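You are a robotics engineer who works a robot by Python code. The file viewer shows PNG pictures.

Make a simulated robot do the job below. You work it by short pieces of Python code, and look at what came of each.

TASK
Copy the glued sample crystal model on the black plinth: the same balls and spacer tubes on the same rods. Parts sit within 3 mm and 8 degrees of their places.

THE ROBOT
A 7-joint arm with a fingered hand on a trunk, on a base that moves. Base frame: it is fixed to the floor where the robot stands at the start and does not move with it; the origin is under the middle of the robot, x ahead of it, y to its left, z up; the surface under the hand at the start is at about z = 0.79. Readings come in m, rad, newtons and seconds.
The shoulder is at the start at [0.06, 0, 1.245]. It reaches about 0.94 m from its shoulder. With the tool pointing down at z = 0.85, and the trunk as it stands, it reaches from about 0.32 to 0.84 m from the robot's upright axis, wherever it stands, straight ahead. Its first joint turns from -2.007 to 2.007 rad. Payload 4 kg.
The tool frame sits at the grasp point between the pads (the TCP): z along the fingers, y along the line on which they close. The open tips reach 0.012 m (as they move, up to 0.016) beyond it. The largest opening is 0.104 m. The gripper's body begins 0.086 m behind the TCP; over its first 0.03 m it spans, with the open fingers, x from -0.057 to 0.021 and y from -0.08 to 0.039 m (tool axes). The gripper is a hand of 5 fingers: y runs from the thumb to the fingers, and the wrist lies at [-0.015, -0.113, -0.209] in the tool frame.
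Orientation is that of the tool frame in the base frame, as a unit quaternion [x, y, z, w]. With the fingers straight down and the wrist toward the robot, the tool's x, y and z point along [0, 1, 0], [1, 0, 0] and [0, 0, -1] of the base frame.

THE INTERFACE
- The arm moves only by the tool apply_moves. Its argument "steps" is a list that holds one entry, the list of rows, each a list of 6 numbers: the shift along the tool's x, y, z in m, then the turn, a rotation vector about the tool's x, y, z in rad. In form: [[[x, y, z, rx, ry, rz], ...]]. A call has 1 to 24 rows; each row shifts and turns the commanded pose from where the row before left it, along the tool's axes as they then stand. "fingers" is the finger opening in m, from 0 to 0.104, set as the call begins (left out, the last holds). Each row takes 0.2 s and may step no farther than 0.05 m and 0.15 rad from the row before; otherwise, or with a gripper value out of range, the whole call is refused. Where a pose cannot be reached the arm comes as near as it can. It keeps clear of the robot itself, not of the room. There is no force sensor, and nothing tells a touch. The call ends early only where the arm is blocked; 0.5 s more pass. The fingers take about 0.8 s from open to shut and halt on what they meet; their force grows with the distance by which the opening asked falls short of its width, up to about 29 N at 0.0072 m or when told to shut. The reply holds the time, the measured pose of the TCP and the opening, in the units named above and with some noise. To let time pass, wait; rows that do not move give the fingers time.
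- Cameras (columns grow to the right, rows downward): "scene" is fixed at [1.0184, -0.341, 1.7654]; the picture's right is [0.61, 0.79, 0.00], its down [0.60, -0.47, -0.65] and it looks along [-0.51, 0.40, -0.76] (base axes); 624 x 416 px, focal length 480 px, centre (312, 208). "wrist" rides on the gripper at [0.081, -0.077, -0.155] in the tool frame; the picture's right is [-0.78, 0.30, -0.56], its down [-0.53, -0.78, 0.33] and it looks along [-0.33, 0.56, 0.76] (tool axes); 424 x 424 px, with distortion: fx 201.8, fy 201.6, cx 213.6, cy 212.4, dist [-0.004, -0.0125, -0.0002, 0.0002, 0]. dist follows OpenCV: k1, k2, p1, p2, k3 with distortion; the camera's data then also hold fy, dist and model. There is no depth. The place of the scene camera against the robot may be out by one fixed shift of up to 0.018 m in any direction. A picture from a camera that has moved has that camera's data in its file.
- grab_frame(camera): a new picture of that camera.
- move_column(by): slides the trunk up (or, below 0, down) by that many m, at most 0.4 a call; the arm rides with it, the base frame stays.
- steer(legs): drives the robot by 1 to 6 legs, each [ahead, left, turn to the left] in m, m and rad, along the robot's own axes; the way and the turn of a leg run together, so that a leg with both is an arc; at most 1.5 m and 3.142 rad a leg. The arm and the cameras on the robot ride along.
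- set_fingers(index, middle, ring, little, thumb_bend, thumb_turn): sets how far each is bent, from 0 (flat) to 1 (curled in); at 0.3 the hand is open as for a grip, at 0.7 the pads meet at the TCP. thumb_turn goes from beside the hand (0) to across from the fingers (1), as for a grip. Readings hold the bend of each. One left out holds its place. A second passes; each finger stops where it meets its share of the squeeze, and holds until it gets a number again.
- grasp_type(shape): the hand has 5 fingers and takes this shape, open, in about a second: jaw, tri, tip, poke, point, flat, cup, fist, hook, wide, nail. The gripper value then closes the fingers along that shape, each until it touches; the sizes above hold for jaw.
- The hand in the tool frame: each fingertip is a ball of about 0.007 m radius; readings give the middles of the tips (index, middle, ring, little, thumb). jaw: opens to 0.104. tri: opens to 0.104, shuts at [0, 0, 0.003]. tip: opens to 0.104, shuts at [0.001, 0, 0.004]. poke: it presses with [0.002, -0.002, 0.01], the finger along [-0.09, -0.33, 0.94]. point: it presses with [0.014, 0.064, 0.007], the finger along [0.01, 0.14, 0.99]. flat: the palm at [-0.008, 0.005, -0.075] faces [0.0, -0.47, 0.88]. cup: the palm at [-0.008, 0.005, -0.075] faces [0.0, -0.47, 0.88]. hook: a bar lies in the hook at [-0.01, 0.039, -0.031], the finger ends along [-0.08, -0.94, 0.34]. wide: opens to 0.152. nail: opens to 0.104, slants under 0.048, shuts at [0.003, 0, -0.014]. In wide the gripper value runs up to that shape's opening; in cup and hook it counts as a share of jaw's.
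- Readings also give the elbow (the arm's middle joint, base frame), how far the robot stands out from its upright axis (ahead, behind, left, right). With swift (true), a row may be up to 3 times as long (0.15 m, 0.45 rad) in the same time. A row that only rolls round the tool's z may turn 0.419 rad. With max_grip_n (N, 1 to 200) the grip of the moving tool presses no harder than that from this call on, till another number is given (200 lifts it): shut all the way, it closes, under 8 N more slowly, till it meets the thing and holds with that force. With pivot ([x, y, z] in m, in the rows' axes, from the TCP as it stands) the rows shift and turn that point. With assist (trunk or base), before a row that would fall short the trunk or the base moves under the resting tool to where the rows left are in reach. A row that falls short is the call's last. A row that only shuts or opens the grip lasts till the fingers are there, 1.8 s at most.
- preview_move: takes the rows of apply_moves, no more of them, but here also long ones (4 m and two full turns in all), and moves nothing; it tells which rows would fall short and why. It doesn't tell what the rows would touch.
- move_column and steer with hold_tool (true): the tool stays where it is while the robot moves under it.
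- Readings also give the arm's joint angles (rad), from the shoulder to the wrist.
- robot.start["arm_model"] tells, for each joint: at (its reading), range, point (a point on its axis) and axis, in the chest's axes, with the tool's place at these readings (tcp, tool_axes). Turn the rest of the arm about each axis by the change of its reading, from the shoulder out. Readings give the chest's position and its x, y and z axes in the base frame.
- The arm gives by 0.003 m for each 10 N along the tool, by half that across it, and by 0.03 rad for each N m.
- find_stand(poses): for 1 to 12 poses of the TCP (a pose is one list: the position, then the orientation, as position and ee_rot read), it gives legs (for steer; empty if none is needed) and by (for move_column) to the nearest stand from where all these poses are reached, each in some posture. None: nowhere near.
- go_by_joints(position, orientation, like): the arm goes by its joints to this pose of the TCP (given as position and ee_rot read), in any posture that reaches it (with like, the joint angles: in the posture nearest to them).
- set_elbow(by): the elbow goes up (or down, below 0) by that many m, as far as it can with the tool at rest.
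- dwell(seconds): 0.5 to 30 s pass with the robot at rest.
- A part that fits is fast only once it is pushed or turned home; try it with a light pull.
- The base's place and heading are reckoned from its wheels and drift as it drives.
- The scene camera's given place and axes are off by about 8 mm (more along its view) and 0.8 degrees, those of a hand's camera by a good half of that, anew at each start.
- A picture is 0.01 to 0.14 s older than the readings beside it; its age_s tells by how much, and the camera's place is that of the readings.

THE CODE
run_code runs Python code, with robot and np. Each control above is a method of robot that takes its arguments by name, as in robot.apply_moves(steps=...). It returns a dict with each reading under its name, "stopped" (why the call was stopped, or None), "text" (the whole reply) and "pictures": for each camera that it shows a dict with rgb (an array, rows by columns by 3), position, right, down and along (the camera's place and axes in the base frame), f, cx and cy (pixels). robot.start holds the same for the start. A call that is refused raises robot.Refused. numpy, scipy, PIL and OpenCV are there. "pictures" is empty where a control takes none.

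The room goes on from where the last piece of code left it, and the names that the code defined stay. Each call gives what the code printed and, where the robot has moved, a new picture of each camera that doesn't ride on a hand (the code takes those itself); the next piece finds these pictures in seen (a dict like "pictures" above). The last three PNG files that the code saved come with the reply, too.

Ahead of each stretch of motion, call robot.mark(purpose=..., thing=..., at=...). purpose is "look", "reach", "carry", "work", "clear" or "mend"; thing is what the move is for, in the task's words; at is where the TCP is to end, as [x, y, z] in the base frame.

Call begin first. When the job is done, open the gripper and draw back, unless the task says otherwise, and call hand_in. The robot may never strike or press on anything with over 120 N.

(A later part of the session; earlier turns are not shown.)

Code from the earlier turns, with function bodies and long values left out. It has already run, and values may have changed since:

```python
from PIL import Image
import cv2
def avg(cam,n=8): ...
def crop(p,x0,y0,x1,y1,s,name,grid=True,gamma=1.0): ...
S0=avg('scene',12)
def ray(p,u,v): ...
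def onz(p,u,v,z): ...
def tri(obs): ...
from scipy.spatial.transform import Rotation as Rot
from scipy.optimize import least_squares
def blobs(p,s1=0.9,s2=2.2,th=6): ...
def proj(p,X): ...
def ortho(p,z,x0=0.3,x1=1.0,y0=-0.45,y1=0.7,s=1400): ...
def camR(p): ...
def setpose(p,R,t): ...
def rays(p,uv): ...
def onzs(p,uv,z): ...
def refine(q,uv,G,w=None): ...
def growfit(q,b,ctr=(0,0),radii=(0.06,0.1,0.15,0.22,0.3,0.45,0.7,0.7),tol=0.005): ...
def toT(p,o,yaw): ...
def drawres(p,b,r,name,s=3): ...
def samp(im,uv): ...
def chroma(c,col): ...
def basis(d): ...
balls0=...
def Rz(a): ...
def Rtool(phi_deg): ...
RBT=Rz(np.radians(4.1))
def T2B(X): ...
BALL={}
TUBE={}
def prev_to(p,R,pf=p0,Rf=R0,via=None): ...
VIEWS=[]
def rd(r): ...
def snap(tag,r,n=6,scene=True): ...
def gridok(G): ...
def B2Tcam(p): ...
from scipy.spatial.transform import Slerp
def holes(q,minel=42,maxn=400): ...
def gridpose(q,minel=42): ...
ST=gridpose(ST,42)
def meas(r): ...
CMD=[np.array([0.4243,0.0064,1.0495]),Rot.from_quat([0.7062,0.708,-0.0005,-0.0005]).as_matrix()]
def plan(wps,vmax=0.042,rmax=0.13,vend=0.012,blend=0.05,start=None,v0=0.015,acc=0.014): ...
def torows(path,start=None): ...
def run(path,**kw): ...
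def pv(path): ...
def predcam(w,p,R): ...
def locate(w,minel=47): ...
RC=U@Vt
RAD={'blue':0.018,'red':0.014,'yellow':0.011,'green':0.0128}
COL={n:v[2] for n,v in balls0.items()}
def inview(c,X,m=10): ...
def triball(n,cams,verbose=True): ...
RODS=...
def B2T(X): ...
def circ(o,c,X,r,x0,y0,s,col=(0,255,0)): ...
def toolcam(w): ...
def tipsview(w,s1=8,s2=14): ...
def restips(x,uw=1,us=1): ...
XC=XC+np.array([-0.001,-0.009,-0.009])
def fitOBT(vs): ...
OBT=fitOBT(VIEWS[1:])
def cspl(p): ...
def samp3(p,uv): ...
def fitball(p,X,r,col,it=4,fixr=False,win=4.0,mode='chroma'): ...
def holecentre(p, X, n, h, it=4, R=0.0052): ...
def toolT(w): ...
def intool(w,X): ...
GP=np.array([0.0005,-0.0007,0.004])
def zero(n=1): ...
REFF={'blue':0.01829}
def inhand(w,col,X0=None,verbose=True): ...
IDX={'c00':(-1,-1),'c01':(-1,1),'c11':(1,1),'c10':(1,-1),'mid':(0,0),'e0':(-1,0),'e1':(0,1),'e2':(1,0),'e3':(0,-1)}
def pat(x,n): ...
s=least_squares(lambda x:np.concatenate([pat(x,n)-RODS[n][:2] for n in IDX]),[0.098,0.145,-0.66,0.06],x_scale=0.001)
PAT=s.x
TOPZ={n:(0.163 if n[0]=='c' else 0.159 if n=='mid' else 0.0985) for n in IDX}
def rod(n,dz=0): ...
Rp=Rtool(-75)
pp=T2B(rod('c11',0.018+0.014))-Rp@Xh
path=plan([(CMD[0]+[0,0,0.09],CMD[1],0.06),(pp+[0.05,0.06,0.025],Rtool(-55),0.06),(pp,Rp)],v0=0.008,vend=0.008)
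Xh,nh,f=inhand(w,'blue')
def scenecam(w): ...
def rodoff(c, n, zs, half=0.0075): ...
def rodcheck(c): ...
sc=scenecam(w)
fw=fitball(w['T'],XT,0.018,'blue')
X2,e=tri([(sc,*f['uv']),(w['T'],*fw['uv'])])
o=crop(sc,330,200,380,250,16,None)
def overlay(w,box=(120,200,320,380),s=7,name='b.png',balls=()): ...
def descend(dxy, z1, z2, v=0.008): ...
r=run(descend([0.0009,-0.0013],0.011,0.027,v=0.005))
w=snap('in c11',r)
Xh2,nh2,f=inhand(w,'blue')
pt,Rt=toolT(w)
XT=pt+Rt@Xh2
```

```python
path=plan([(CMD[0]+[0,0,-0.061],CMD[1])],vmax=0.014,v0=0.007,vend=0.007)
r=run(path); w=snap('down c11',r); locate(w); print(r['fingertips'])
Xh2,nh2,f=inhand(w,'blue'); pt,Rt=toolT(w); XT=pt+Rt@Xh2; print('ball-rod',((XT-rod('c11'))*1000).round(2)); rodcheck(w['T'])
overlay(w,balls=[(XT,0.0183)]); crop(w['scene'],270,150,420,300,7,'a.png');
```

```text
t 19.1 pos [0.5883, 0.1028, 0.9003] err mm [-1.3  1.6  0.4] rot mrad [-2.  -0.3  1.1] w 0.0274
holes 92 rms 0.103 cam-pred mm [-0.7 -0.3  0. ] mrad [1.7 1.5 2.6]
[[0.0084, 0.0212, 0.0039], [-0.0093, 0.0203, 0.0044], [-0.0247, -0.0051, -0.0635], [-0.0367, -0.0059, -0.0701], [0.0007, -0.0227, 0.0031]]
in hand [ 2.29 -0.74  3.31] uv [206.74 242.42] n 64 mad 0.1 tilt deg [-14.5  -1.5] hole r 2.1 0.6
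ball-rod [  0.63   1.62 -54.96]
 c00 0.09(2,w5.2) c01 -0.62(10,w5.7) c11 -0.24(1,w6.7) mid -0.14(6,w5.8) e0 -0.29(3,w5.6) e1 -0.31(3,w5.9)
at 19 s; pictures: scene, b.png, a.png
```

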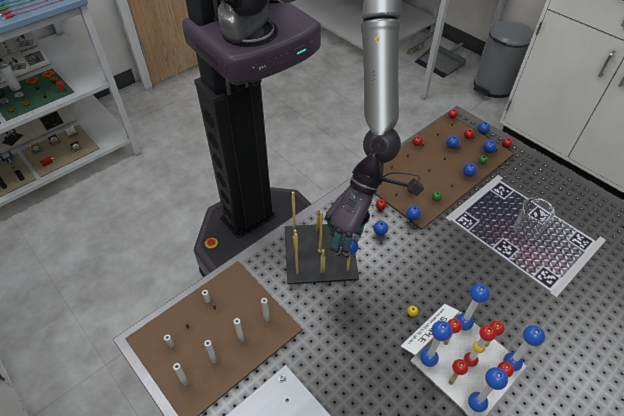

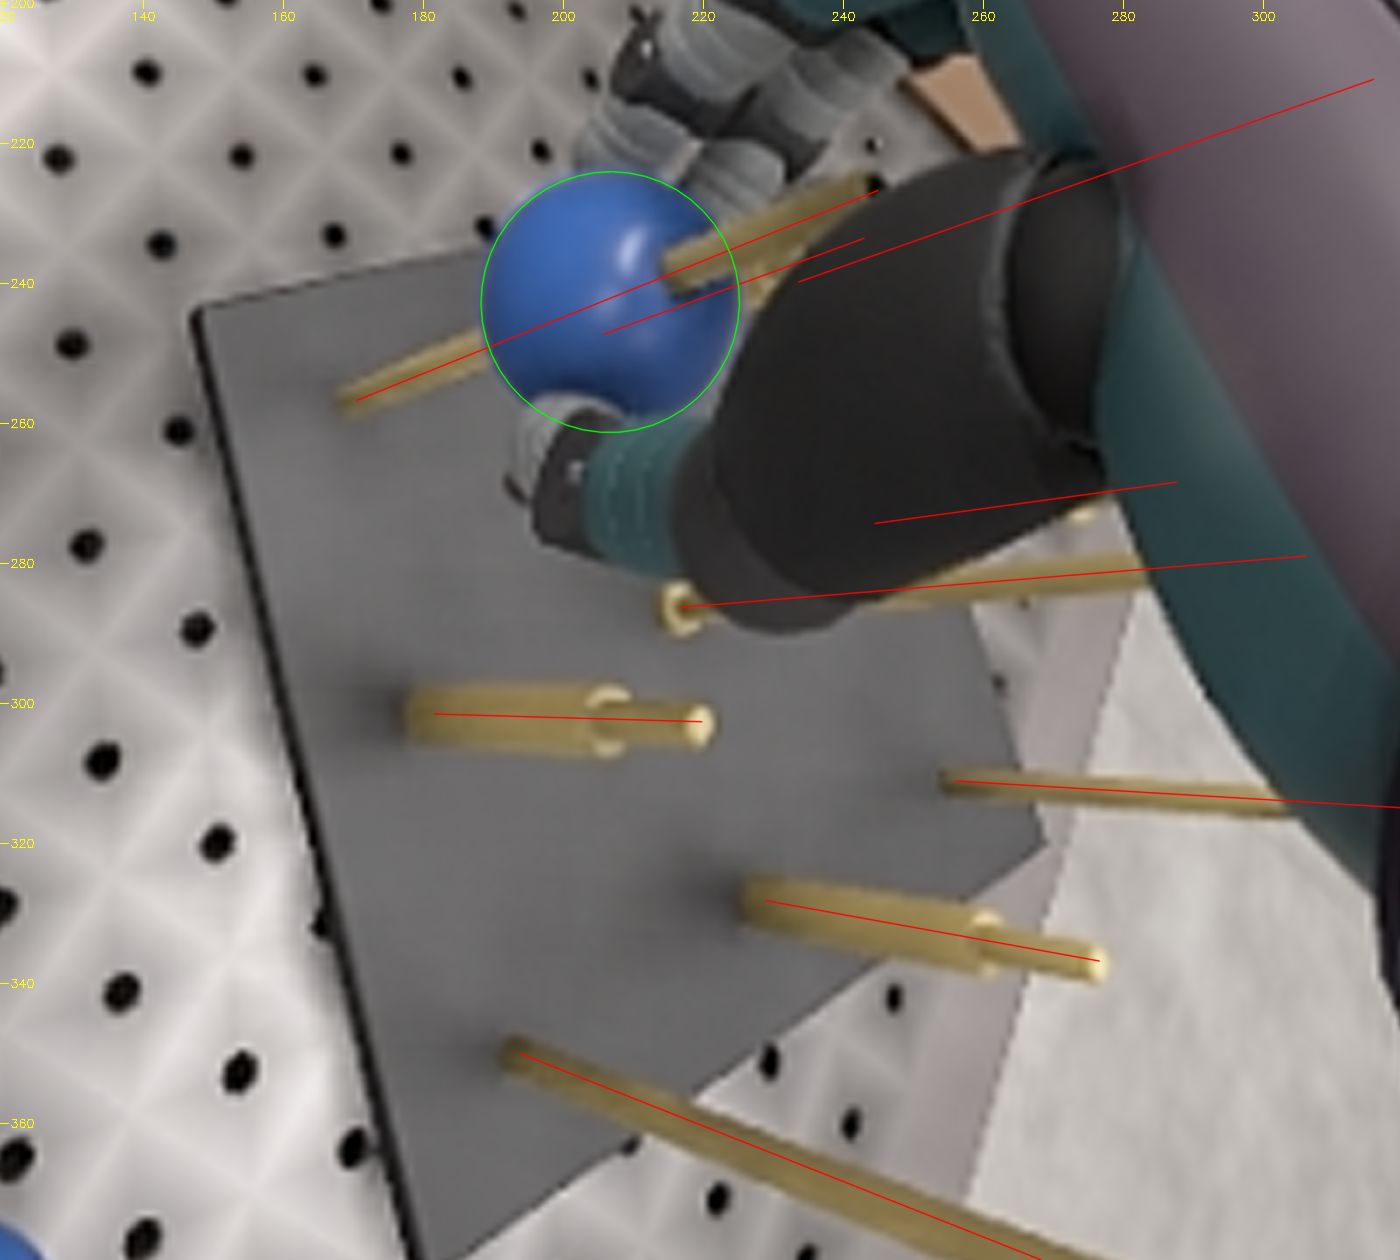

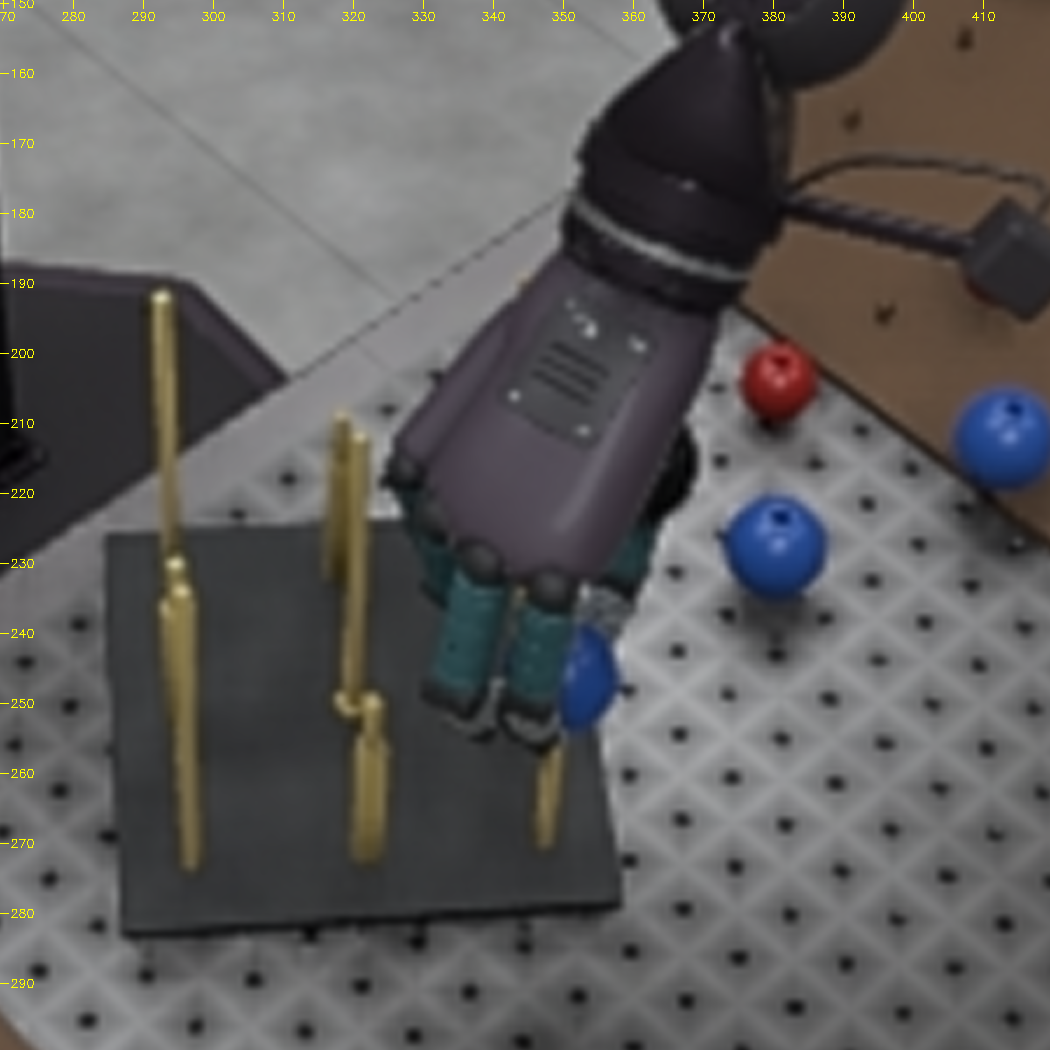

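```python
tc=toolcam(w)
def onx(u,v,x):
    d=ray(tc,u,v); return tc['position']+d*(x-tc['position'][0])/d[0]
for nm,u,v,x,rp in [('thIP',204,268,0.003,10),('thMCP',228,274,0.007,15),('thenar',250,252,0.010,28),('iDIP',215,210,0.0095,7),('iPIP',230,194,0.011,8.5),('iMCP',268,183,0.0135,12),('mDIP',228.5,218.5,-0.0085,6.5)]:
    X=onx(u,v,x); print(nm,(X*1000).round(1),'r',round(rp/201.8*np.linalg.norm(X-tc['position'])*1000,1))
# bundle: intrinsics from the hole grid
vs=[v['T'] for v in VIEWS if v.get('T') is not None]
def fb(x,free):
    out=[]
    for i,c in enumerate(vs):
        q=setpose(c,Rot.from_rotvec(x[5+6*i:8+6*i]).as_matrix()@camR(c),c['position']+x[8+6*i:11+6*i]); y=x[:5]*free
        q['f']=201.8*(1+y[0]); q['fy']=201.6*(1+y[0]+y[4]); q['cx']=213.6+y[1]*200; q['cy']=212.4+y[2]*200; q['dist']=c['dist']+np.array([y[3],0,0,0,0])
        out.append((proj(q,c['hG'])-c['huv']).ravel())
    return np.concatenate(out+[x[:5]*1e-3])
for free in([0,0,0,0,0],[0,1,1,0,0],[1,1,1,0,0],[1,1,1,1,1]):
    s=least_squares(fb,np.zeros(5+6*len(vs)),args=(np.array(free),),x_scale=0.001); print(free,np.sqrt((s.fun**2).mean()).round(4),(s.x[:5]*[100,200,200,1,100]).round(3),(s.x[-3:]*1000).round(2))
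```

```text
thIP [  3.  -30.3 -11.2] r 8.9
thMCP [  7.  -41.9 -54.9] r 10.3
thenar [ 10.  -31.3 -75.8] r 17.4
iDIP [ 9.5 33.2 -3.4] r 7.4
iPIP [ 11.   42.2 -27. ] r 8.4
iMCP [ 13.5  20.7 -82.7] r 8.9
mDIP [-8.5 33.4 -4.3] r 7.0
[0, 0, 0, 0, 0] 0.1043 [0. 0. 0. 0. 0.] [-0.05  0.01  0.01]
[0, 1, 1, 0, 0] 0.0884 [ 0.    -0.673 -0.327  0.     0.   ] [ 0.47 -0.1  -0.23]
[1, 1, 1, 0, 0] 0.0874 [-1.458 -2.796  0.897  0.     0.   ] [-0.64 -3.08 -4.35]
[1, 1, 1, 1, 1] 0.0864 [ 1.211e+00  1.574e+00 -1.552e+00 -1.000e-03  4.100e-02] [1.34 2.71 3.23]
at 19 s; pictures: none, as the robot has not moved
```

```python
_avg=avg
def avg(cam,n=8):
    q=_avg(cam,n); q['cx']-=0.5; q['cy']-=0.5; return q
def fixc(c):
    c['cx']=213.1 if 'dist' in c else 311.5; c['cy']=211.9 if 'dist' in c else 207.5
fixc(ST); fixc(S0); ST=gridpose(ST,42)
for v in VIEWS:
    fixc(v); fixc(v['T'])
    if 'scene' in v: fixc(v['scene'])
    v['T']=gridpose(v['T'],50); print(v['tag'],len(v['T']['hG']),np.sqrt((v['T']['hres']**2).mean()).round(3))
def handeye(vs,prior=True):
    global RC,XC,RBT,OBT
    def f(x):
        Rc=RC@Rot.from_rotvec(x[:3]).as_matrix(); Xc=XC+x[3:6]; Rb=Rot.from_rotvec(x[6:9]).as_matrix()@RBT; Ob=OBT+x[9:12]; out=[]
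        for v in vs:
            p,R=meas(v['r']); c=v['T']; Rt=camR(c)@Rc.T; pt=c['position']-Rt@Xc
            out+=list((Rb@pt+Ob-p)/0.0005)+list(Rot.from_matrix(Rb@Rt@R.T).as_rotvec()/0.002)
        return np.r_[out,x[3:6]/0.0007,x[:3]/0.005]
    s=least_squares(f,np.zeros(12),x_scale=0.001); x=s.x
    RC=RC@Rot.from_rotvec(x[:3]).as_matrix(); XC=XC+x[3:6]; RBT=Rot.from_rotvec(x[6:9]).as_matrix()@RBT; OBT=OBT+x[9:12]
    print('dRC',(x[:3]*1e3).round(1),'XC',XC.round(4),'RBT',np.degrees(Rot.from_matrix(RBT).as_rotvec()).round(2),'OBT',OBT.round(4))
    return s.fun[:-6].reshape(-1,6)*[.5,.5,.5,2,2,2]
print(handeye(VIEWS[1:]).round(1))
cams=[ST]+[v['T'] for v in VIEWS]
def fitpat(cams):
    global PAT
    obs=[]
    for c in cams:
        for n in IDX:
            o=rodoff(c,n,np.arange(0.085,0.155,0.007) if n[0]!='e' else [0.084,0.088,0.092])
            o=o[abs(o[:,2]-0.006)<0.0008] if len(o) else o
            if len(o)<2: continue
            v=np.r_[pat(PAT,n),0]-c['position']; s=np.array([-v[1],v[0]]); s/=np.linalg.norm(s)
            obs.append((n,s,s@pat(PAT,n)+np.median(o[:,1]),1 if 'dist' in c else 0.4))
    s=least_squares(lambda x:[wt*(s@pat(x,n)-o) for n,s,o,wt in obs],PAT,x_scale=0.001,loss='soft_l1',f_scale=0.0002); PAT=s.x; print('PAT',PAT.round(5),len(obs),'rms',(np.sqrt((s.fun**2).mean())*1000).round(2))
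fitpat(cams)
for n in('B2','B3','R1','Y'): BALL[n]=triball(n,cams)
BALL['B4']=triball('B4',[cams[0]]+cams[2:8])
for v in VIEWS[4:]:
    Xh2,nh2,f=inhand(v,'blue',X0=intool(v,BALL['B4']) if 'B4' in v['tag'] else None); pt,Rt=toolT(v); print('   ',v['tag'],((pt+Rt@Xh2-(rod('c11') if 'c11' in v['tag'] else BALL['B4']))*1000).round(2))
```

```text
start 38 0.075
after steer 85 0.075
over plinth 140 0.081
pre B4 73 0.104
at B4 45 0.123
at B4b 44 0.105
grip B4 45 0.111
hover c11 134 0.076
in c11 118 0.069
down c11 81 0.086
dRC [-2.8 -0.9 -0.5] XC [ 0.0806 -0.0848 -0.164 ] RBT [-0.05  0.03  3.93] OBT [ 0.4188 -0.0664  0.7888]
[[ 0.1 -0.3 -0.6 -0.1 -2.1 -0.2]
 [-0.   0.6 -0.7 -0.3  0.8 -0.6]
 [-0.4  0.  -0.2  0.5  2.2  0. ]
 [-0.5 -0.2  0.8 -0.2  1.8 -0.4]
 [ 0.4  0.2  0.7 -0.9  1.1 -0.4]
 [ 0.4  0.2  0.6 -0.6  1.7 -0.6]
 [ 0.6  0.   0.3 -0.4  0.3 -0.8]
 [-0.5 -0.  -0.5 -1.9 -0.3  0.1]
 [-0.2 -0.4 -0.4 -1.2 -0.4  1.6]]
PAT [ 0.09785  0.14525 -0.65729  0.06002] 39 rms 0.16
B2 [152.  303.4  19.1] miss [np.float64(0.4), np.float64(0.1), np.float64(0.2), np.float64(0.1), np.float64(0.1), np.float64(0.1)] r [np.float64(17.31), np.float64(18.13), np.float64(18.29), np.float64(18.37), np.float64(18.43), np.float64(18.5)]
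B3 [177.8 398.3  27.4] miss [np.float64(0.2), np.float64(0.1), np.float64(0.1)] r [np.float64(18.07), np.float64(18.21), np.float64(18.4)]
R1 [ 96.9 364.3  16.3] miss [np.float64(0.4), np.float64(0.2)] r [np.float64(13.39), np.float64(14.27)]
Y [355.7 188.5  12.4] miss [np.float64(0.4), np.float64(1.0), np.float64(0.4), np.float64(0.2), np.float64(0.0), np.float64(0.2), np.float64(0.3)] r [np.float64(11.2), np.float64(11.16), np.float64(11.04), np.float64(11.08), np.float64(11.33), np.float64(11.28), np.float64(11.41)]
B4 [315.  306.8  19.4] miss [np.float64(0.1), np.float64(0.4), np.float64(0.3), np.float64(0.4), np.float64(0.4), np.float64(0.4), np.float64(1.1)] r [np.float64(17.81), np.float64(18.02), np.float64(18.09), np.float64(18.3), np.float64(18.31), np.float64(18.32), np.float64(18.25)]
in hand [-1.28 -1.58  5.21] uv [208.01 245.46] n 90 mad 0.06 tilt deg [-0.7  0.1] hole r 3.4 0.24
    at B4 [-0.45  0.01 -0.04]
in hand [ 0.56 -1.07  4.18] uv [207.27 243.93] n 87 mad 0.08 tilt deg [-0.7  0.2] hole r 3.5 0.2
    at B4b [-0.53  0.07  0.13]
in hand [0.36 0.66 4.2 ] uv [207.97 242.53] n 73 mad 0.08 tilt deg [-1.5 -0.3] hole r 3.3 0.21
    grip B4 [1.2  0.19 0.04]
in hand [ 0.95 -0.46  3.58] uv [207.49 243.08] n 72 mad 0.07 tilt deg [-0.2 -0.4] hole r 3.3 0.16
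    hover c11 [-0.6   1.38 33.76]
in hand [ 1.48 -0.55  3.36] uv [207.15 242.86] n 73 mad 0.05 tilt deg [-1.1  1.1] hole r 3.3 0.2
    in c11 [0.76 0.76 6.62]
in hand [ 2.03 -0.32  3.46] uv [206.74 242.41] n 64 mad 0.11 tilt deg [-14.4  -1.3] hole r 2.1 0.6
    down c11 [  0.27   1.26 -55.07]
at 19 s; pictures: none, as the robot has not moved
```

```python
REFF['blue']=0.01838
def chain(pts,step=0.006):
    out=[]
    for a,b in zip(pts[:-1],pts[1:]):
        a=np.array(a);b=np.array(b); out+=list(np.linspace(a,b,max(2,int(np.linalg.norm(a[:3]-b[:3])/max(step,0.5*min(a[3],b[3])))+1)))
    return out
def handmodel(g):
    e=g-0.022; S=[]
    S+=chain([(0,-g-0.001,0.003,0.008),(0.003,-g-0.008+0.15*e,-0.014,0.0095),(0.007,-0.042-0.25*e,-0.052,0.012),(0.010,-0.031,-0.076,0.018),(0.005,-0.035,-0.095,0.02)])
    for x0,x1,dy in((0.0085,0.0135,0),(-0.009,-0.008,0.003)):
        S+=chain([(x0,g,0.004,0.0075),(0.8*x0+0.2*x1,g+0.011-0.1*e,-0.005,0.008),(0.5*x0+0.5*x1,0.042+dy+0.42*e,-0.030-0.1*e,0.009),(x1,0.026+dy,-0.078,0.011)])
    S+=chain([(-0.030,0.026,-0.079,0.011),(-0.028,0.024,-0.034,0.009),(-0.026,-0.002,-0.034,0.008),(-0.025,-0.006,-0.056,0.0075)])
    S+=chain([(-0.049,0.020,-0.083,0.010),(-0.044,0.017,-0.043,0.0085),(-0.040,-0.004,-0.043,0.008),(-0.036,-0.007,-0.062,0.0075)])
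    for x in(-0.043,-0.026,-0.009,0.008): S+=chain([(x,0.016,-0.092,0.015),(0.7*x-0.005,-0.038,-0.115,0.019)])
    S+=chain([(-0.015,-0.058,-0.136,0.036),(-0.015,-0.085,-0.172,0.038),(-0.015,-0.113,-0.209,0.048)])
    S+=chain([(0.015,-0.08,-0.165,0.008),(0.07,-0.09,-0.175,0.008)])+[np.array((0.085,-0.092,-0.174,0.024))]
    return np.array(S)
def drawhand(v,name,s=7):
    pt,Rt=toolT(v); tips=np.array(v['r']['fingertips']); Hm=handmodel((tips[0,1]-tips[4,1])/2); sc=scenecam(v); u,vv=proj(sc,pt+Rt@[0,-0.04,-0.09])[0].astype(int)
    o=crop(sc,u-75,vv-75,u+75,vv+75,s,None,gamma=0.6); m=np.zeros(o.shape[:2],np.uint8)
    for h in Hm:
        X=pt+Rt@h[:3]; c=(proj(sc,X)[0]-[u-75,vv-75]+.5)*s; cv2.circle(m,tuple(c.astype(int)),int(h[3]/((X-sc['position'])@sc['along'])*480*s),255,-1)
    o[cv2.Canny(m,50,100)>0]=(0,255,0); Image.fromarray(o).save(name)
drawhand(VIEWS[-1],'a.png'); drawhand(VIEWS[3],'b.png')
v=VIEWS[-1]; o=crop(v,150,150,350,350,6,None,gamma=0.7); m=np.zeros(o.shape[:2],np.uint8); tc=toolcam(v)
for h in handmodel(0.022):
    if h[2]>-0.1:
        oo=np.zeros_like(m); d=h[:3]-XC; D=np.linalg.norm(d); d/=D; a,b=basis(d); th=np.linspace(0,6.28,30); al=np.arcsin(h[3]/D)
        cv2.fillPoly(m,[((proj(tc,XC+np.cos(al)*d+np.sin(al)*(np.cos(th)[:,None]*a+np.sin(th)[:,None]*b))-150+.5)*6).astype(np.int32)],255)
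o[cv2.Canny(m,50,100)>0]=(0,255,0); Image.fromarray(o).save('c.png')
```

```text
at 19 s; pictures: a.png, b.png, c.png
```

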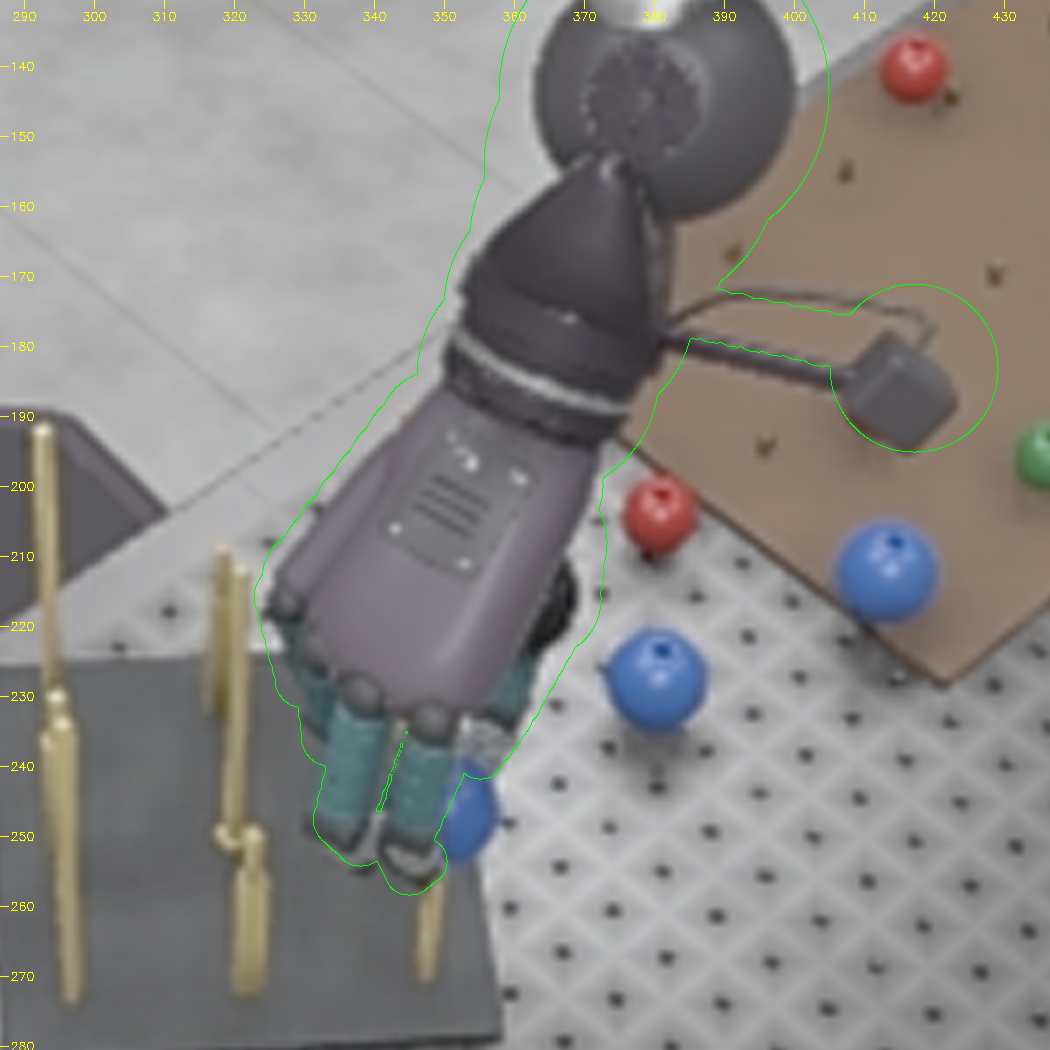

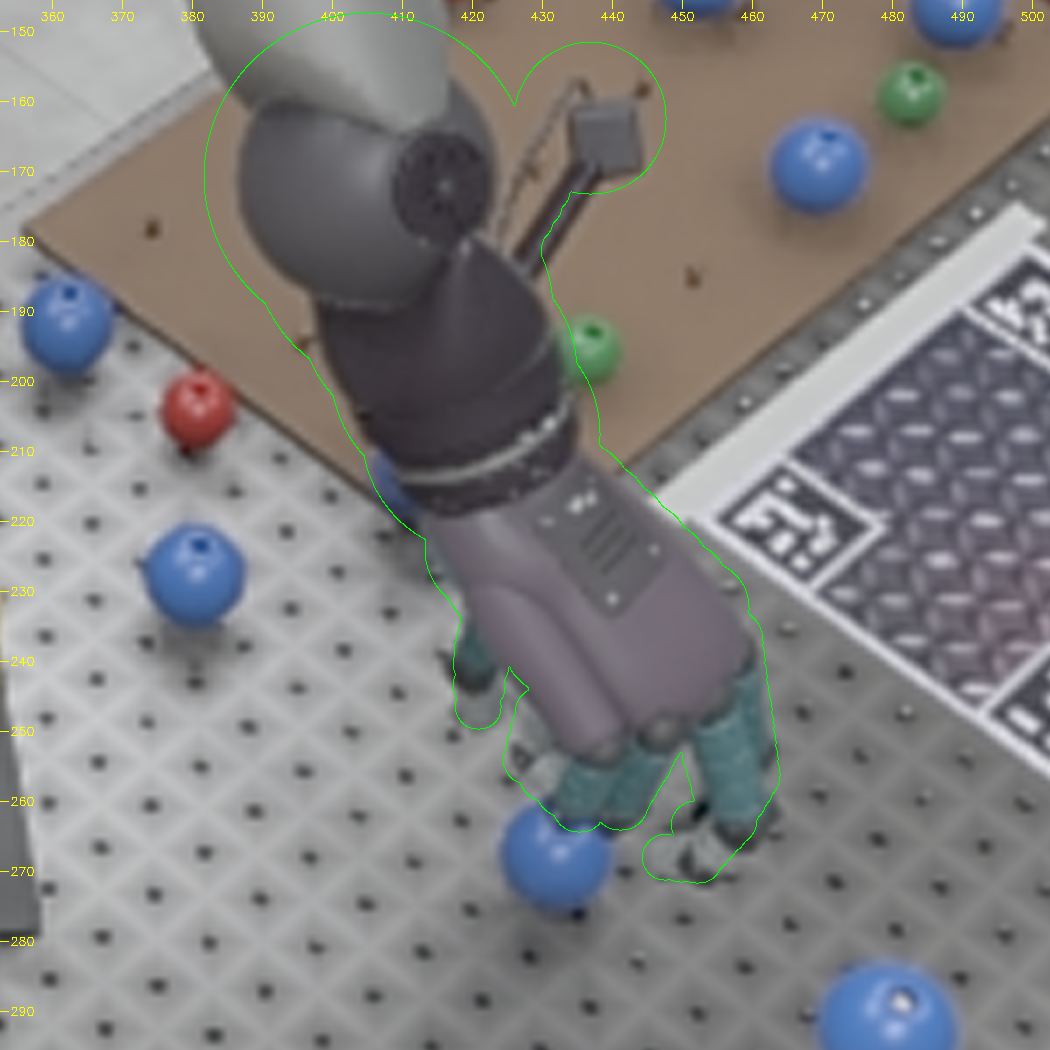

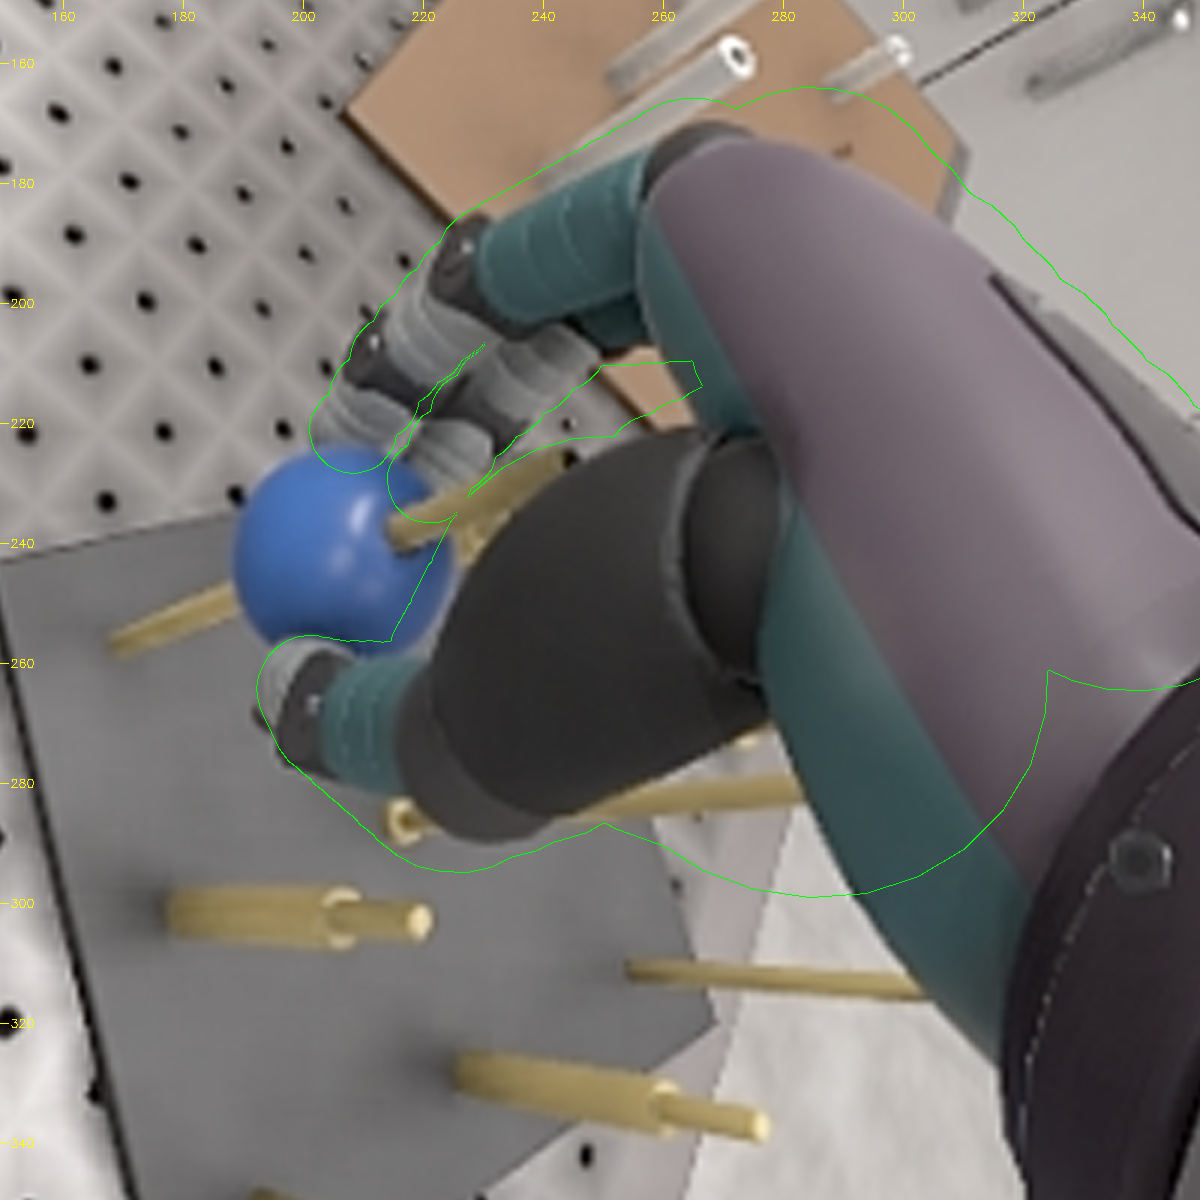

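```python
pins=onzs(ST,[(374.2,178.2),(391.2,166.7),(407.3,155.3),(422.4,144.5),(437.4,134),(451.6,124.2),(395.8,194.4),(428.7,170),(444.3,158.4),(451.5,185.3)],0.010); print(pins.round(4))
print('glass base',onz(ST,531,229,0.002),'rim',onz(ST,539,211,0.095))
MATZ=0.009; TABZ=0.002
HB={'blue':0.0174,'red':0.0135,'yellow':0.0104,'green':0.0122}
for n,(u,v,c) in balls0.items():
    if n in('B2','B3','B4','R1','Y'): continue
    f=fitball(setpose(S0,camR(ST),ST['position']),BALL[n],RAD[c],c); onmat=n not in('B1','B8','R6')
    BALL[n]=onz(ST,*f['uv'],HB[c]+(MATZ if onmat else TABZ)); print(n,BALL[n].round(4))
PINS=[(x,y) for x in(0.019,0.099,0.179) for y in 0.4225+0.07*np.arange(6)]+[(0.054,-0.137),(0.054,-0.207)]
GONE={'B4'}; PLACED=[('c11','blue',0.0295)]
TL={n:(0.084 if n[0]=='T' else 0.036) for n in TUBE}
def obstacles(skip=()):
    O=[];N=[]
    def add(n,x,y,z0,z1,r):
        if n not in skip: O.append((x,y,z0,z1,r)); N.append(n)
    for n in IDX:
        x,y=pat(PAT,n); add(n,x,y,0.01,TOPZ[n]-0.002,0.003)
        if n[0]=='e': add(n,x,y,0.01,0.073,0.005)
    for n,k,z in PLACED:
        x,y=pat(PAT,n)
        if k in RAD: add(n+k,x,y,z,z,RAD[k])
        else: add(n+k,x,y,z[0]+0.004,z[1]-0.004,0.007)
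    for n,X in BALL.items():
        if n not in GONE: add(n,X[0],X[1],X[2],X[2],RAD[COL[n]])
    for n,X in TUBE.items():
        if n not in GONE: add(n,X[0],X[1],0.01,X[2]-0.003,0.007)
    for x,y in PINS: add('pin',x,y,0.008,0.017,0.002)
    for i in(-1,0,1):
        for j in(-1,0,1): add('sample',0.512+0.06*i,0.183+0.06*j,0.01,0.15 if (i+j)%2==0 else 0.09,0.019)
    for y in np.arange(0.11,0.26,0.01): add('label',0.395,y,0.01,0.018,0.006); add('label',0.415,y,0.01,0.022,0.006)
    add('glass',GLASS[0],GLASS[1],0.0,0.08,0.045)
    return np.array(O),N
GLASS=onz(ST,531,229,0.002)
def clearT(pt,Rt,Hm,ON):
    O,N=ON; P=pt+Hm[:,:3]@Rt.T
    dz=np.maximum(0,np.maximum(P[:,2:3]-O[:,3],O[:,2]-P[:,2:3]))
    D=np.sqrt((P[:,:1]-O[:,0])**2+(P[:,1:2]-O[:,1])**2+dz**2)-Hm[:,3:4]-O[:,4]
    i,j=np.unravel_index(D.argmin(),D.shape); return D[i,j],N[j]
def clearB(p,R,Hm,ON): return clearT(B2T(p),RBT.T@R,Hm,ON)
def colclear(X,phi,g,ON,gp=GP,up=0.12):
    R=Rtool(phi); p=T2B(X)-R@gp; Hm=handmodel(g)
    return min((clearB(p+[0,0,h],R,Hm,ON) for h in np.arange(0,up,0.01)),key=lambda t:t[0])
phis=list(range(-120,121,15)); print('     ',' '.join('%4d'%p for p in phis))
for n in BALL:
    if n in GONE or n[0]=='G': continue
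    ON=obstacles([n]); print('%5s'%n,' '.join('%4d'%(1000*colclear(BALL[n],p,RAD[COL[n]]+0.014,ON)[0]) for p in phis))
for n in IDX:
    ON=obstacles([n]); z=0.107 if n[0]=='c' else 0.109 if n=='mid' else 0.091; g=0.029 if n[0]=='c' else 0.024
    print('%5s'%n,' '.join('%4d'%(1000*colclear(np.r_[pat(PAT,n),z],p,g,ON)[0]) for p in phis))
```

```text
[[0.0176 0.4251 0.01  ]
 [0.0187 0.4945 0.01  ]
 [0.0184 0.5648 0.01  ]
 [0.0178 0.6339 0.01  ]
 [0.0178 0.7049 0.01  ]
 [0.0182 0.7744 0.01  ]
 [0.0982 0.4244 0.01  ]
 [0.0983 0.564  0.01  ]
 [0.0983 0.635  0.01  ]
 [0.178  0.5644 0.01  ]]
glass base [0.40583561 0.60052329 0.002     ] rim [0.4062085 0.5748381 0.095    ]
B1 [0.0356 0.3576 0.0194]
B5 [0.1802 0.637  0.0264]
B6 [0.0779 0.6942 0.0264]
B7 [0.1612 0.7595 0.0264]
B8 [0.0974 0.8252 0.0194]
R2 [0.1167 0.4681 0.0225]
R3 [0.0015 0.6259 0.0225]
R4 [-0.0064  0.8069  0.0225]
R5 [0.0851 0.7664 0.0225]
R6 [0.1814 0.826  0.0155]
G1 [0.1786 0.4941 0.0212]
G2 [0.1783 0.7051 0.0212]
      -120 -105  -90  -75  -60  -45  -30  -15    0   15   30   45   60   75   90  105  120
   B1   25   33   27   23   24   21   11    2    0    0    0    7   16   22   16   17   15
   B2   35   34   34   34   28   25   26   31   23    7   -6   -8    1   18   18   21   18
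   B3   10    5    4    5   10   15   21   26   28   23   17   11    7    4    5    4    6
   B5   20   18   15   15   19   22   23   24   23   22   21   20   15    8    8    7    9
   B6   11   17   17   18   18   19   14    9    6    5    6    5    7    9   11    9   14
   B7    7    7    0    0   -1    1    8   14    9    6    5    6    5    8    8    5    5
   B8   -2   -4   -4   -2    6   15   20   21   21   20   22   16    9    3    3    7   15
   R1   12   17   17   18   16   17   15   10    5    3    5   11   15   10   12    9   13
   R2    6    8    7    3   -1   -2    2    9   10    8    9    8   12   11    4   -2   -3
   R3    8   13   17   20   19   15   10    6    3    3    4    3    5    8   13   18   22
   R4   26   18   11    5    3    4    3    7   14   21   29   36   32   25   18   11    6
   R5    8    5    4    6   10   16   12    9    6    6    7    5   -1   -2   -2   -1    5
   R6    2    3    0    4    9   15   15   19   20   24   27   19   12    8    8   13   19
    Y    7    0    8   10    1   -4   -7   -7   -8   -8   -8   -5   -1    4   14   14    0
  c00   21   24   29   25   18   16   17   16   21   24   18   16   17   16   21   27   26
  c01   17   16   21   24   18   16   17   16   21   27   26   22   21   24   29   27   26
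  c11   17   16   21   27   26   22   21   24   29   27   26   22   21   24   29   25   18
  c10   21   24   29   27   26   22   21   24   29   25   18   16   17   16   21   24   18
  mid   21   20   24   26   22   20   21   20   24   26   22   20   21   20   24   26   22
   e0    2    2   10    6   -2    1    2    2   10    7   -2    1    2    2   10    6   -2
   e1    2    2   10    7   -2    1    2    2   10    6   -2    1    3    4   10   16    7
   e2    2    2   10    6   -2    1    3    4   10   16    7    3    2    2   10    6   -2
   e3    3    4   11   16    7    3    2    2   10    6   -2    1    2    2   11    7   -2
at 19 s; pictures: none, as the robot has not moved
```

```python
PINS=[(x,y) for x in(0.018,0.0983,0.178) for y in 0.4245+0.07*np.arange(6)]+[(0.054,-0.137),(0.054,-0.207)]
def gof(width): return width/2+0.0078
def pathclear(path,width,skip=(),held=None):
    ON=obstacles(skip); Hm=handmodel(gof(width))
    if held is not None: Hm=np.vstack([Hm,held])
    best=(9,'',0); pf,Rf=CMD
    for k,(p,R) in enumerate(path):
        for t in(0.33,0.67,1):
            d,n=clearB(pf+(p-pf)*t,Slerp([0,1],Rot.from_matrix([Rf,R]))(t).as_matrix(),Hm,ON)
            if d<best[0]: best=(d,n,k)
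        pf,Rf=p,R
    return best
def safe(path,width,skip=(),held=None,need=0.004):
    c=pathclear(path,width,skip,held); t=pv(path); print('rows',len(path),'clear %.1f mm %s row %d;'%(c[0]*1000,c[1],c[2]),t[:300])
    assert c[0]>need and t.startswith('every row is in reach'),'unsafe'
def phiof(R): return np.degrees(np.arctan2(R[1,1],R[0,1]))
def locate(w,minel=50,quiet=False):
    q=predcam(w,*meas(w['r'])); g=None
    try: g=gridpose(q,minel)
    except Exception as e: print('gridpose',e)
    w['P']=q; w['grid']=g is not None and len(g['hG'])>=35 and np.linalg.norm(g['position']-q['position'])<0.004
    w['T']=g if w['grid'] else q
    if g is not None and not quiet: print('holes',len(g['hG']),'rms',np.sqrt((g['hres']**2).mean()).round(3),'cam-pred mm',((g['position']-q['position'])*1000).round(1),'mrad',(Rot.from_matrix(camR(g)@camR(q).T).as_rotvec()*1000).round(1),'used' if w['grid'] else 'NOT used')
    return w['T']
for v in VIEWS[1:]: v['grid']=True
ZSAFE=T2B([0.1,0.15,0.163])[2]+0.012+0.022
OPEN={'blue':0.050,'red':0.041,'yellow':0.035}
def reachpath(pg,Rg,pre=0.04,zs=None,wait=1):
    zs=zs or ZSAFE; p=CMD[0]; d=pg-p; d[2]=0; L=np.linalg.norm(d); u=d/L
    top=np.r_[p[:2],max(zs+0.012,p[2]+0.02)]
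    wps=[(top,CMD[1],0.025)]
    # stay high until clear of the plinth, then sink on a slope to the point over the part
    c=T2B(np.r_[PAT[:2],0]); s=[t for t in np.arange(0,L,0.01) if np.linalg.norm((p+u*t-c)[:2])<0.15]; t1=min(max(s) if s else 0,L-0.0)
    if L-t1>0.12:
        fr=max(t1,0.04)/L; Rm=Slerp([0,1],Rot.from_matrix([CMD[1],Rg]))(min(1,fr*1.3)).as_matrix()
        wps+=[(np.r_[(p+u*max(t1,0.04))[:2],top[2]],Rm,0.06),(pg+[0,0,pre+0.055],Rg,0.05)]
    else: wps+=[(np.r_[pg[:2],top[2]],Rg,0.05)]
    wps+=[(pg+[0,0,pre],Rg)]
    return zero(wait)+plan(wps,v0=0.012,vend=0.008)
GP=np.array([0.0004,-0.0002,0.004])
def reach(n,phi,width,wait=1,thing=None,pre=0.04,dry=False):
    Rg=Rtool(phi); pg=T2B(BALL[n])-Rg@GP; path=reachpath(pg,Rg,pre=pre,wait=wait)
    safe(path,width,skip=HELDSKIP)
    if dry: return path
    k=max(i for i,(p,R) in enumerate(path) if np.linalg.norm(p[:2]-CMD[0][:2])<0.012)
    robot.mark(purpose='reach',thing=thing or COL[n]+' ball',at=[float(x) for x in pg])
    r=run(path,fingers=width); w=snap('pre '+n,r); locate(w); return w
def letgo(width,thing,n=1):
    robot.mark(purpose='clear',thing=thing,at=[float(x) for x in CMD[0]+[0,0,0.0]])
    return run(zero(n),fingers=width)
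HELDSKIP=()
path=reach('B2',-20,0.05,wait=0,dry=True)
r=letgo(0.050,'blue ball')
w=reach('B2',-20,0.05,wait=0)
crop(w,0,0,424,424,3,'a.png'); crop(w['scene'],270,150,420,300,7,'b.png');
```

```text
rows 16 clear 15.4 mm c11 row 0; every row is in reach
t 20.7 pos [0.5869, 0.102, 0.8995] err mm [-2.7  0.8 -0.4] rot mrad [-2.2  1.7  1.1] w 0.0498
rows 16 clear 15.4 mm c11 row 0; every row is in reach
t 24.4 pos [0.5506, 0.2469, 0.8526] err mm [0.9 0.6 1.1] rot mrad [-2.8  0.5 -3.6] w 0.0498
holes 44 rms 0.079 cam-pred mm [-0.7 -1.2  0.2] mrad [3.7 0.6 0.7] used
at 24 s; pictures: scene, a.png, b.png
```

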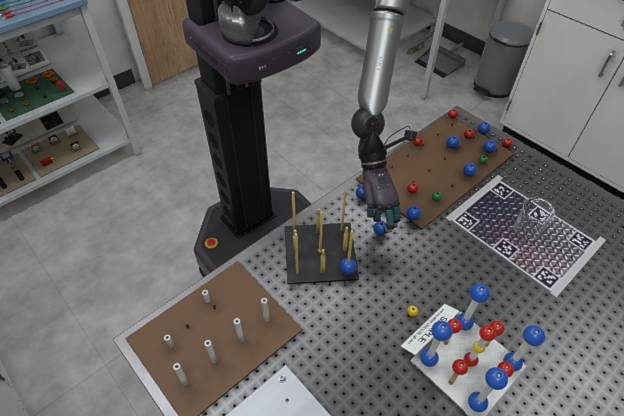

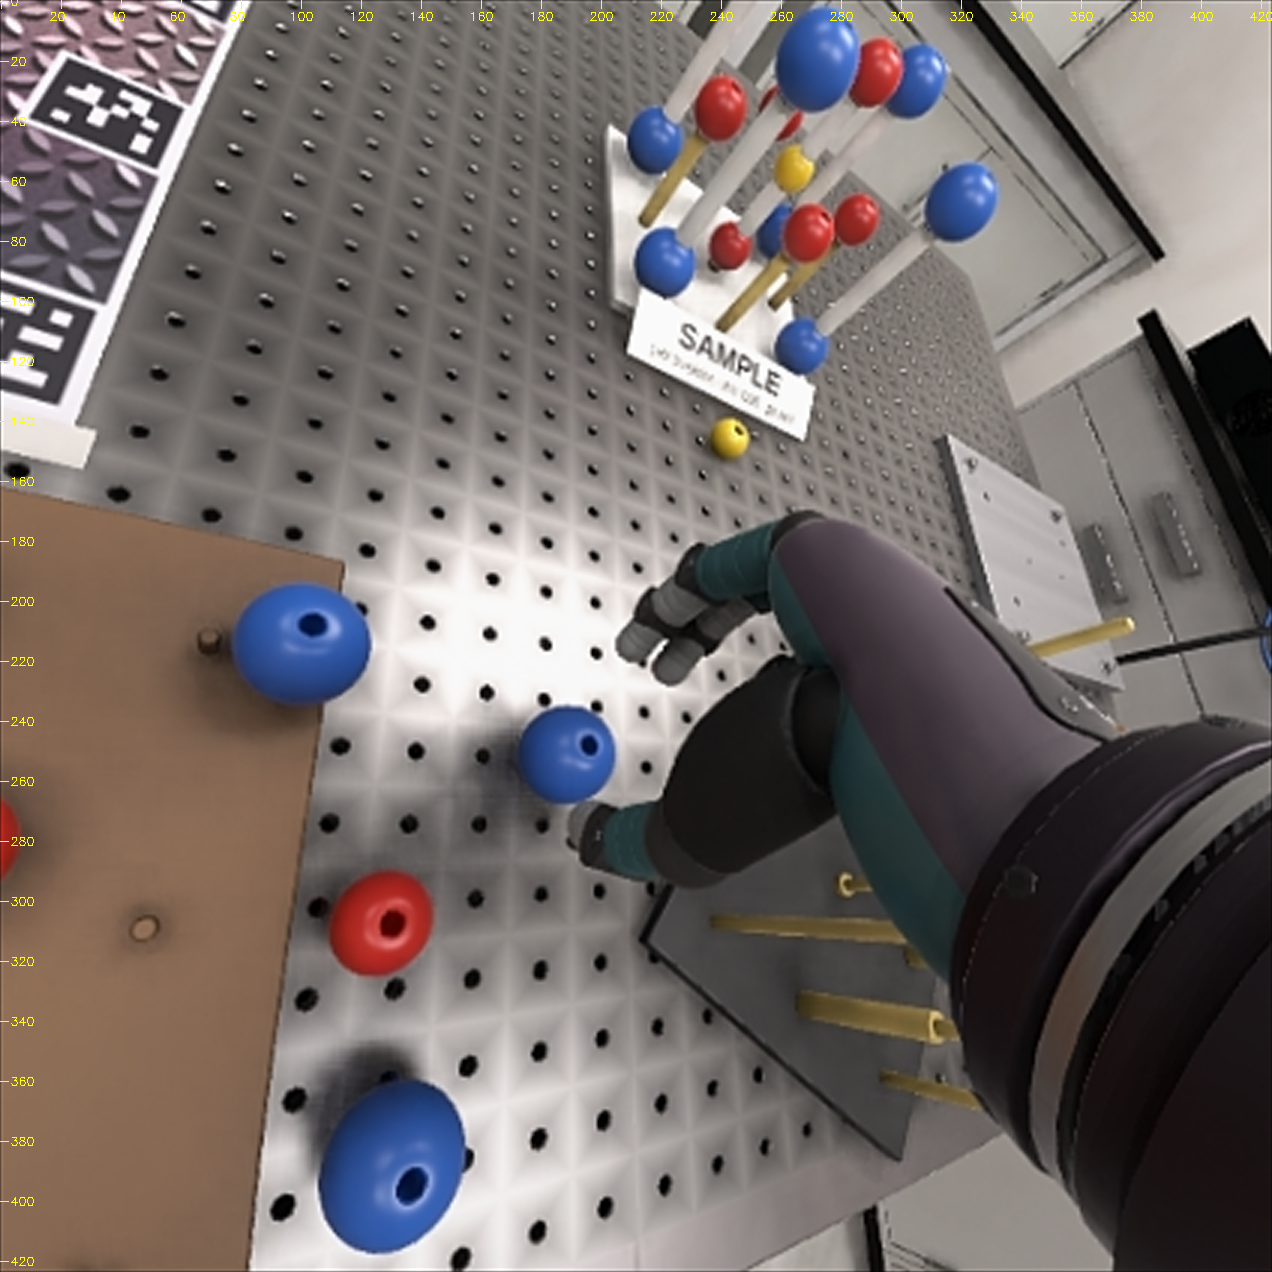

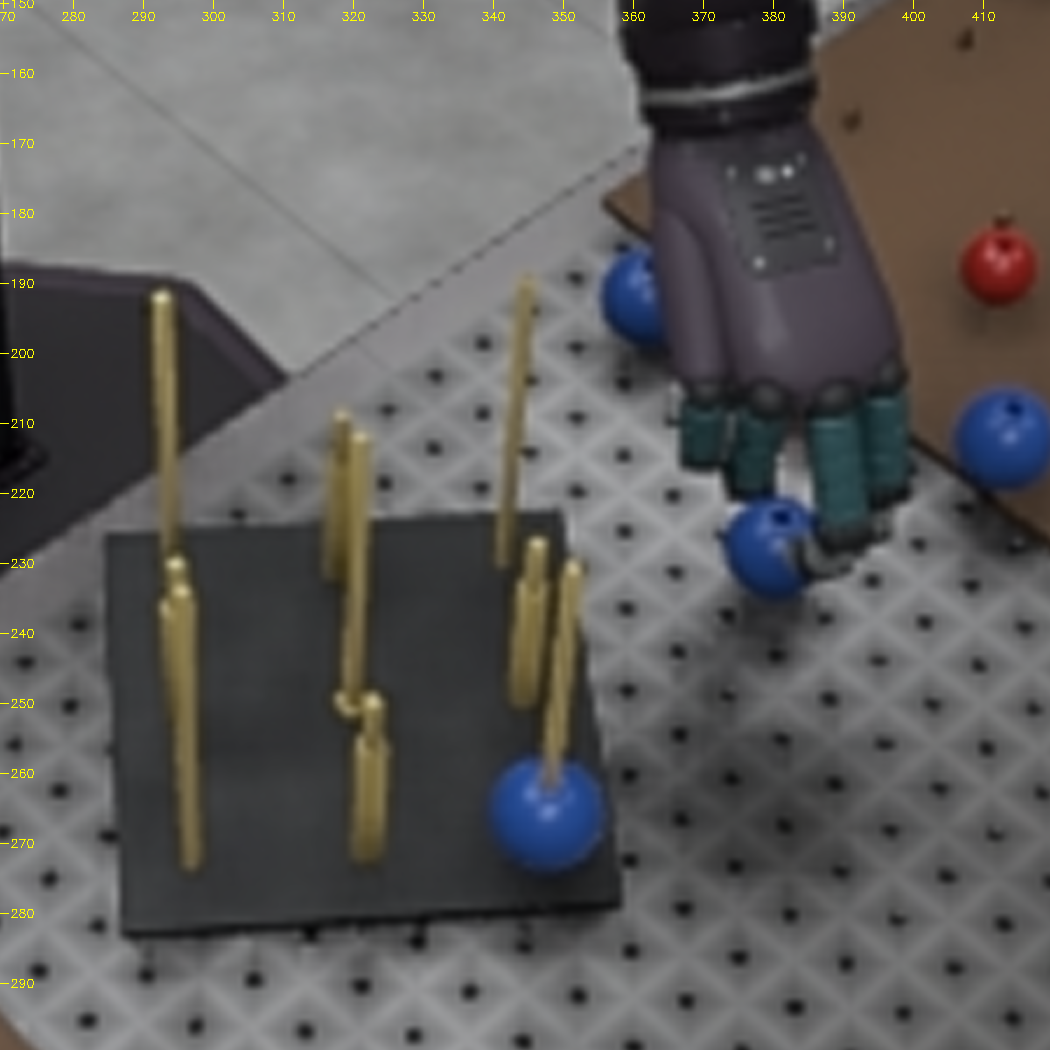

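```python
def seeball(w,n,upd=True):
    c=w['T']; col=COL[n]; f=fitball(c,BALL[n],RAD[col],col,it=5,win=6)
    X=c['position']+f['d']*(BALL[n][2]-c['position'][2])/f['d'][2]; reff=np.linalg.norm(X-c['position'])*np.sin(f['al'])
    f0=fitball(setpose(S0,camR(ST),ST['position']),BALL[n],RAD[col],col); X2,e=tri([(c,*f['uv']),(ST,*f0['uv'])])
    print(n,'seen',(X*1000).round(1),'was',(BALL[n]*1000).round(1),'reff %.2f'%(reff*1000),'n',f['n'],'| with scene',(X2*1000).round(1),'miss %.1f'%(e[0]*1000))
    return X,reff
def target(w,X,gp):
    pt,Rt=toolT(w); return meas(w['r'])[0]+RBT@(X-Rt@gp-pt)
FORCE=5
def grasp(n,w,width,tol=0.0018,gp=None):
    col=COL[n]; gp=GP if gp is None else gp
    X,_=seeball(w,n); assert np.linalg.norm(X-BALL[n])<0.006
    t=target(w,X,gp); t=t-0.3*(meas(w['r'])[0]-CMD[0])
    path=plan([(np.r_[t[:2],CMD[0][2]-0.015],CMD[1],0.01),(t,CMD[1])],vmax=0.02,v0=0.012,vend=0.006); safe(path,width,skip=[n],need=0.0015)
    r=run(path,fingers=width); w=snap('at '+n,r,scene=False); locate(w); X,reff=seeball(w,n); e=intool(w,X)-gp; print('off centre mm',(e*1000).round(1))
    if np.linalg.norm(e[:2])>tol or abs(e[2])>0.0025:
        r=run([(CMD[0]+CMD[1]@e,CMD[1])]); w=snap('at2 '+n,r,scene=False); locate(w); X,reff=seeball(w,n); e=intool(w,X)-gp; print('off centre mm',(e*1000).round(1))
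    BALL[n]=X; inhand(w,col)
    r=run(zero(1),fingers=0.0,max_grip_n=FORCE); w=snap('grip '+n,r,scene=False); locate(w,quiet=True); print(np.array(r['fingertips'])[[0,1,4]].tolist())
    Xh,nh,f=inhand(w,col); GONE.add(n); return w,Xh,nh
def zoom(w,name='a.png'): 
    crop(w,160,190,260,290,8,name,gamma=0.8)
w,Xh,nh=grasp('B2',w,0.046); zoom(w)
```

```text
B2 seen [151.7 303.6  19.1] was [152.  303.4  19.1] reff 18.26 n 90 | with scene [151.7 303.7  19.2] miss 0.0
rows 3 clear 29.0 mm R1 row 2; every row is in reach
t 25.4 pos [0.5495, 0.2456, 0.8117] err mm [-0.3 -1.3  0.3] rot mrad [-3.9  2.1 -3.6] w 0.0456
holes 21 rms 0.092 cam-pred mm [ 0.4  1.2 -0. ] mrad [ 1.3 -0.7  0.2] NOT used
B2 seen [151.4 302.3  19.1] was [152.  303.4  19.1] reff 18.25 n 85 | with scene [151.6 303.   19.9] miss 0.5
off centre mm [-0.5 -0.2  0.2]
in hand [-0.77  0.32  5.51] uv [208.04 243.63] n 86 mad 0.14 tilt deg [-0.8  0. ] hole r 3.5 0.19
t 27.0 pos [0.5497, 0.2455, 0.8118] err mm [-0.1 -1.4  0.4] rot mrad [-3.9  2.1 -3.6] w 0.0273
[[0.0083, 0.0195, 0.0035], [-0.0077, 0.02, 0.0041], [-0.0004, -0.0239, 0.0029]]
in hand [-1.38  0.12  5.98] uv [208.21 244.18] n 66 mad 0.09 tilt deg [-1.3 -0.3] hole r 3.5 0.18
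at 27 s; pictures: scene, a.png
```

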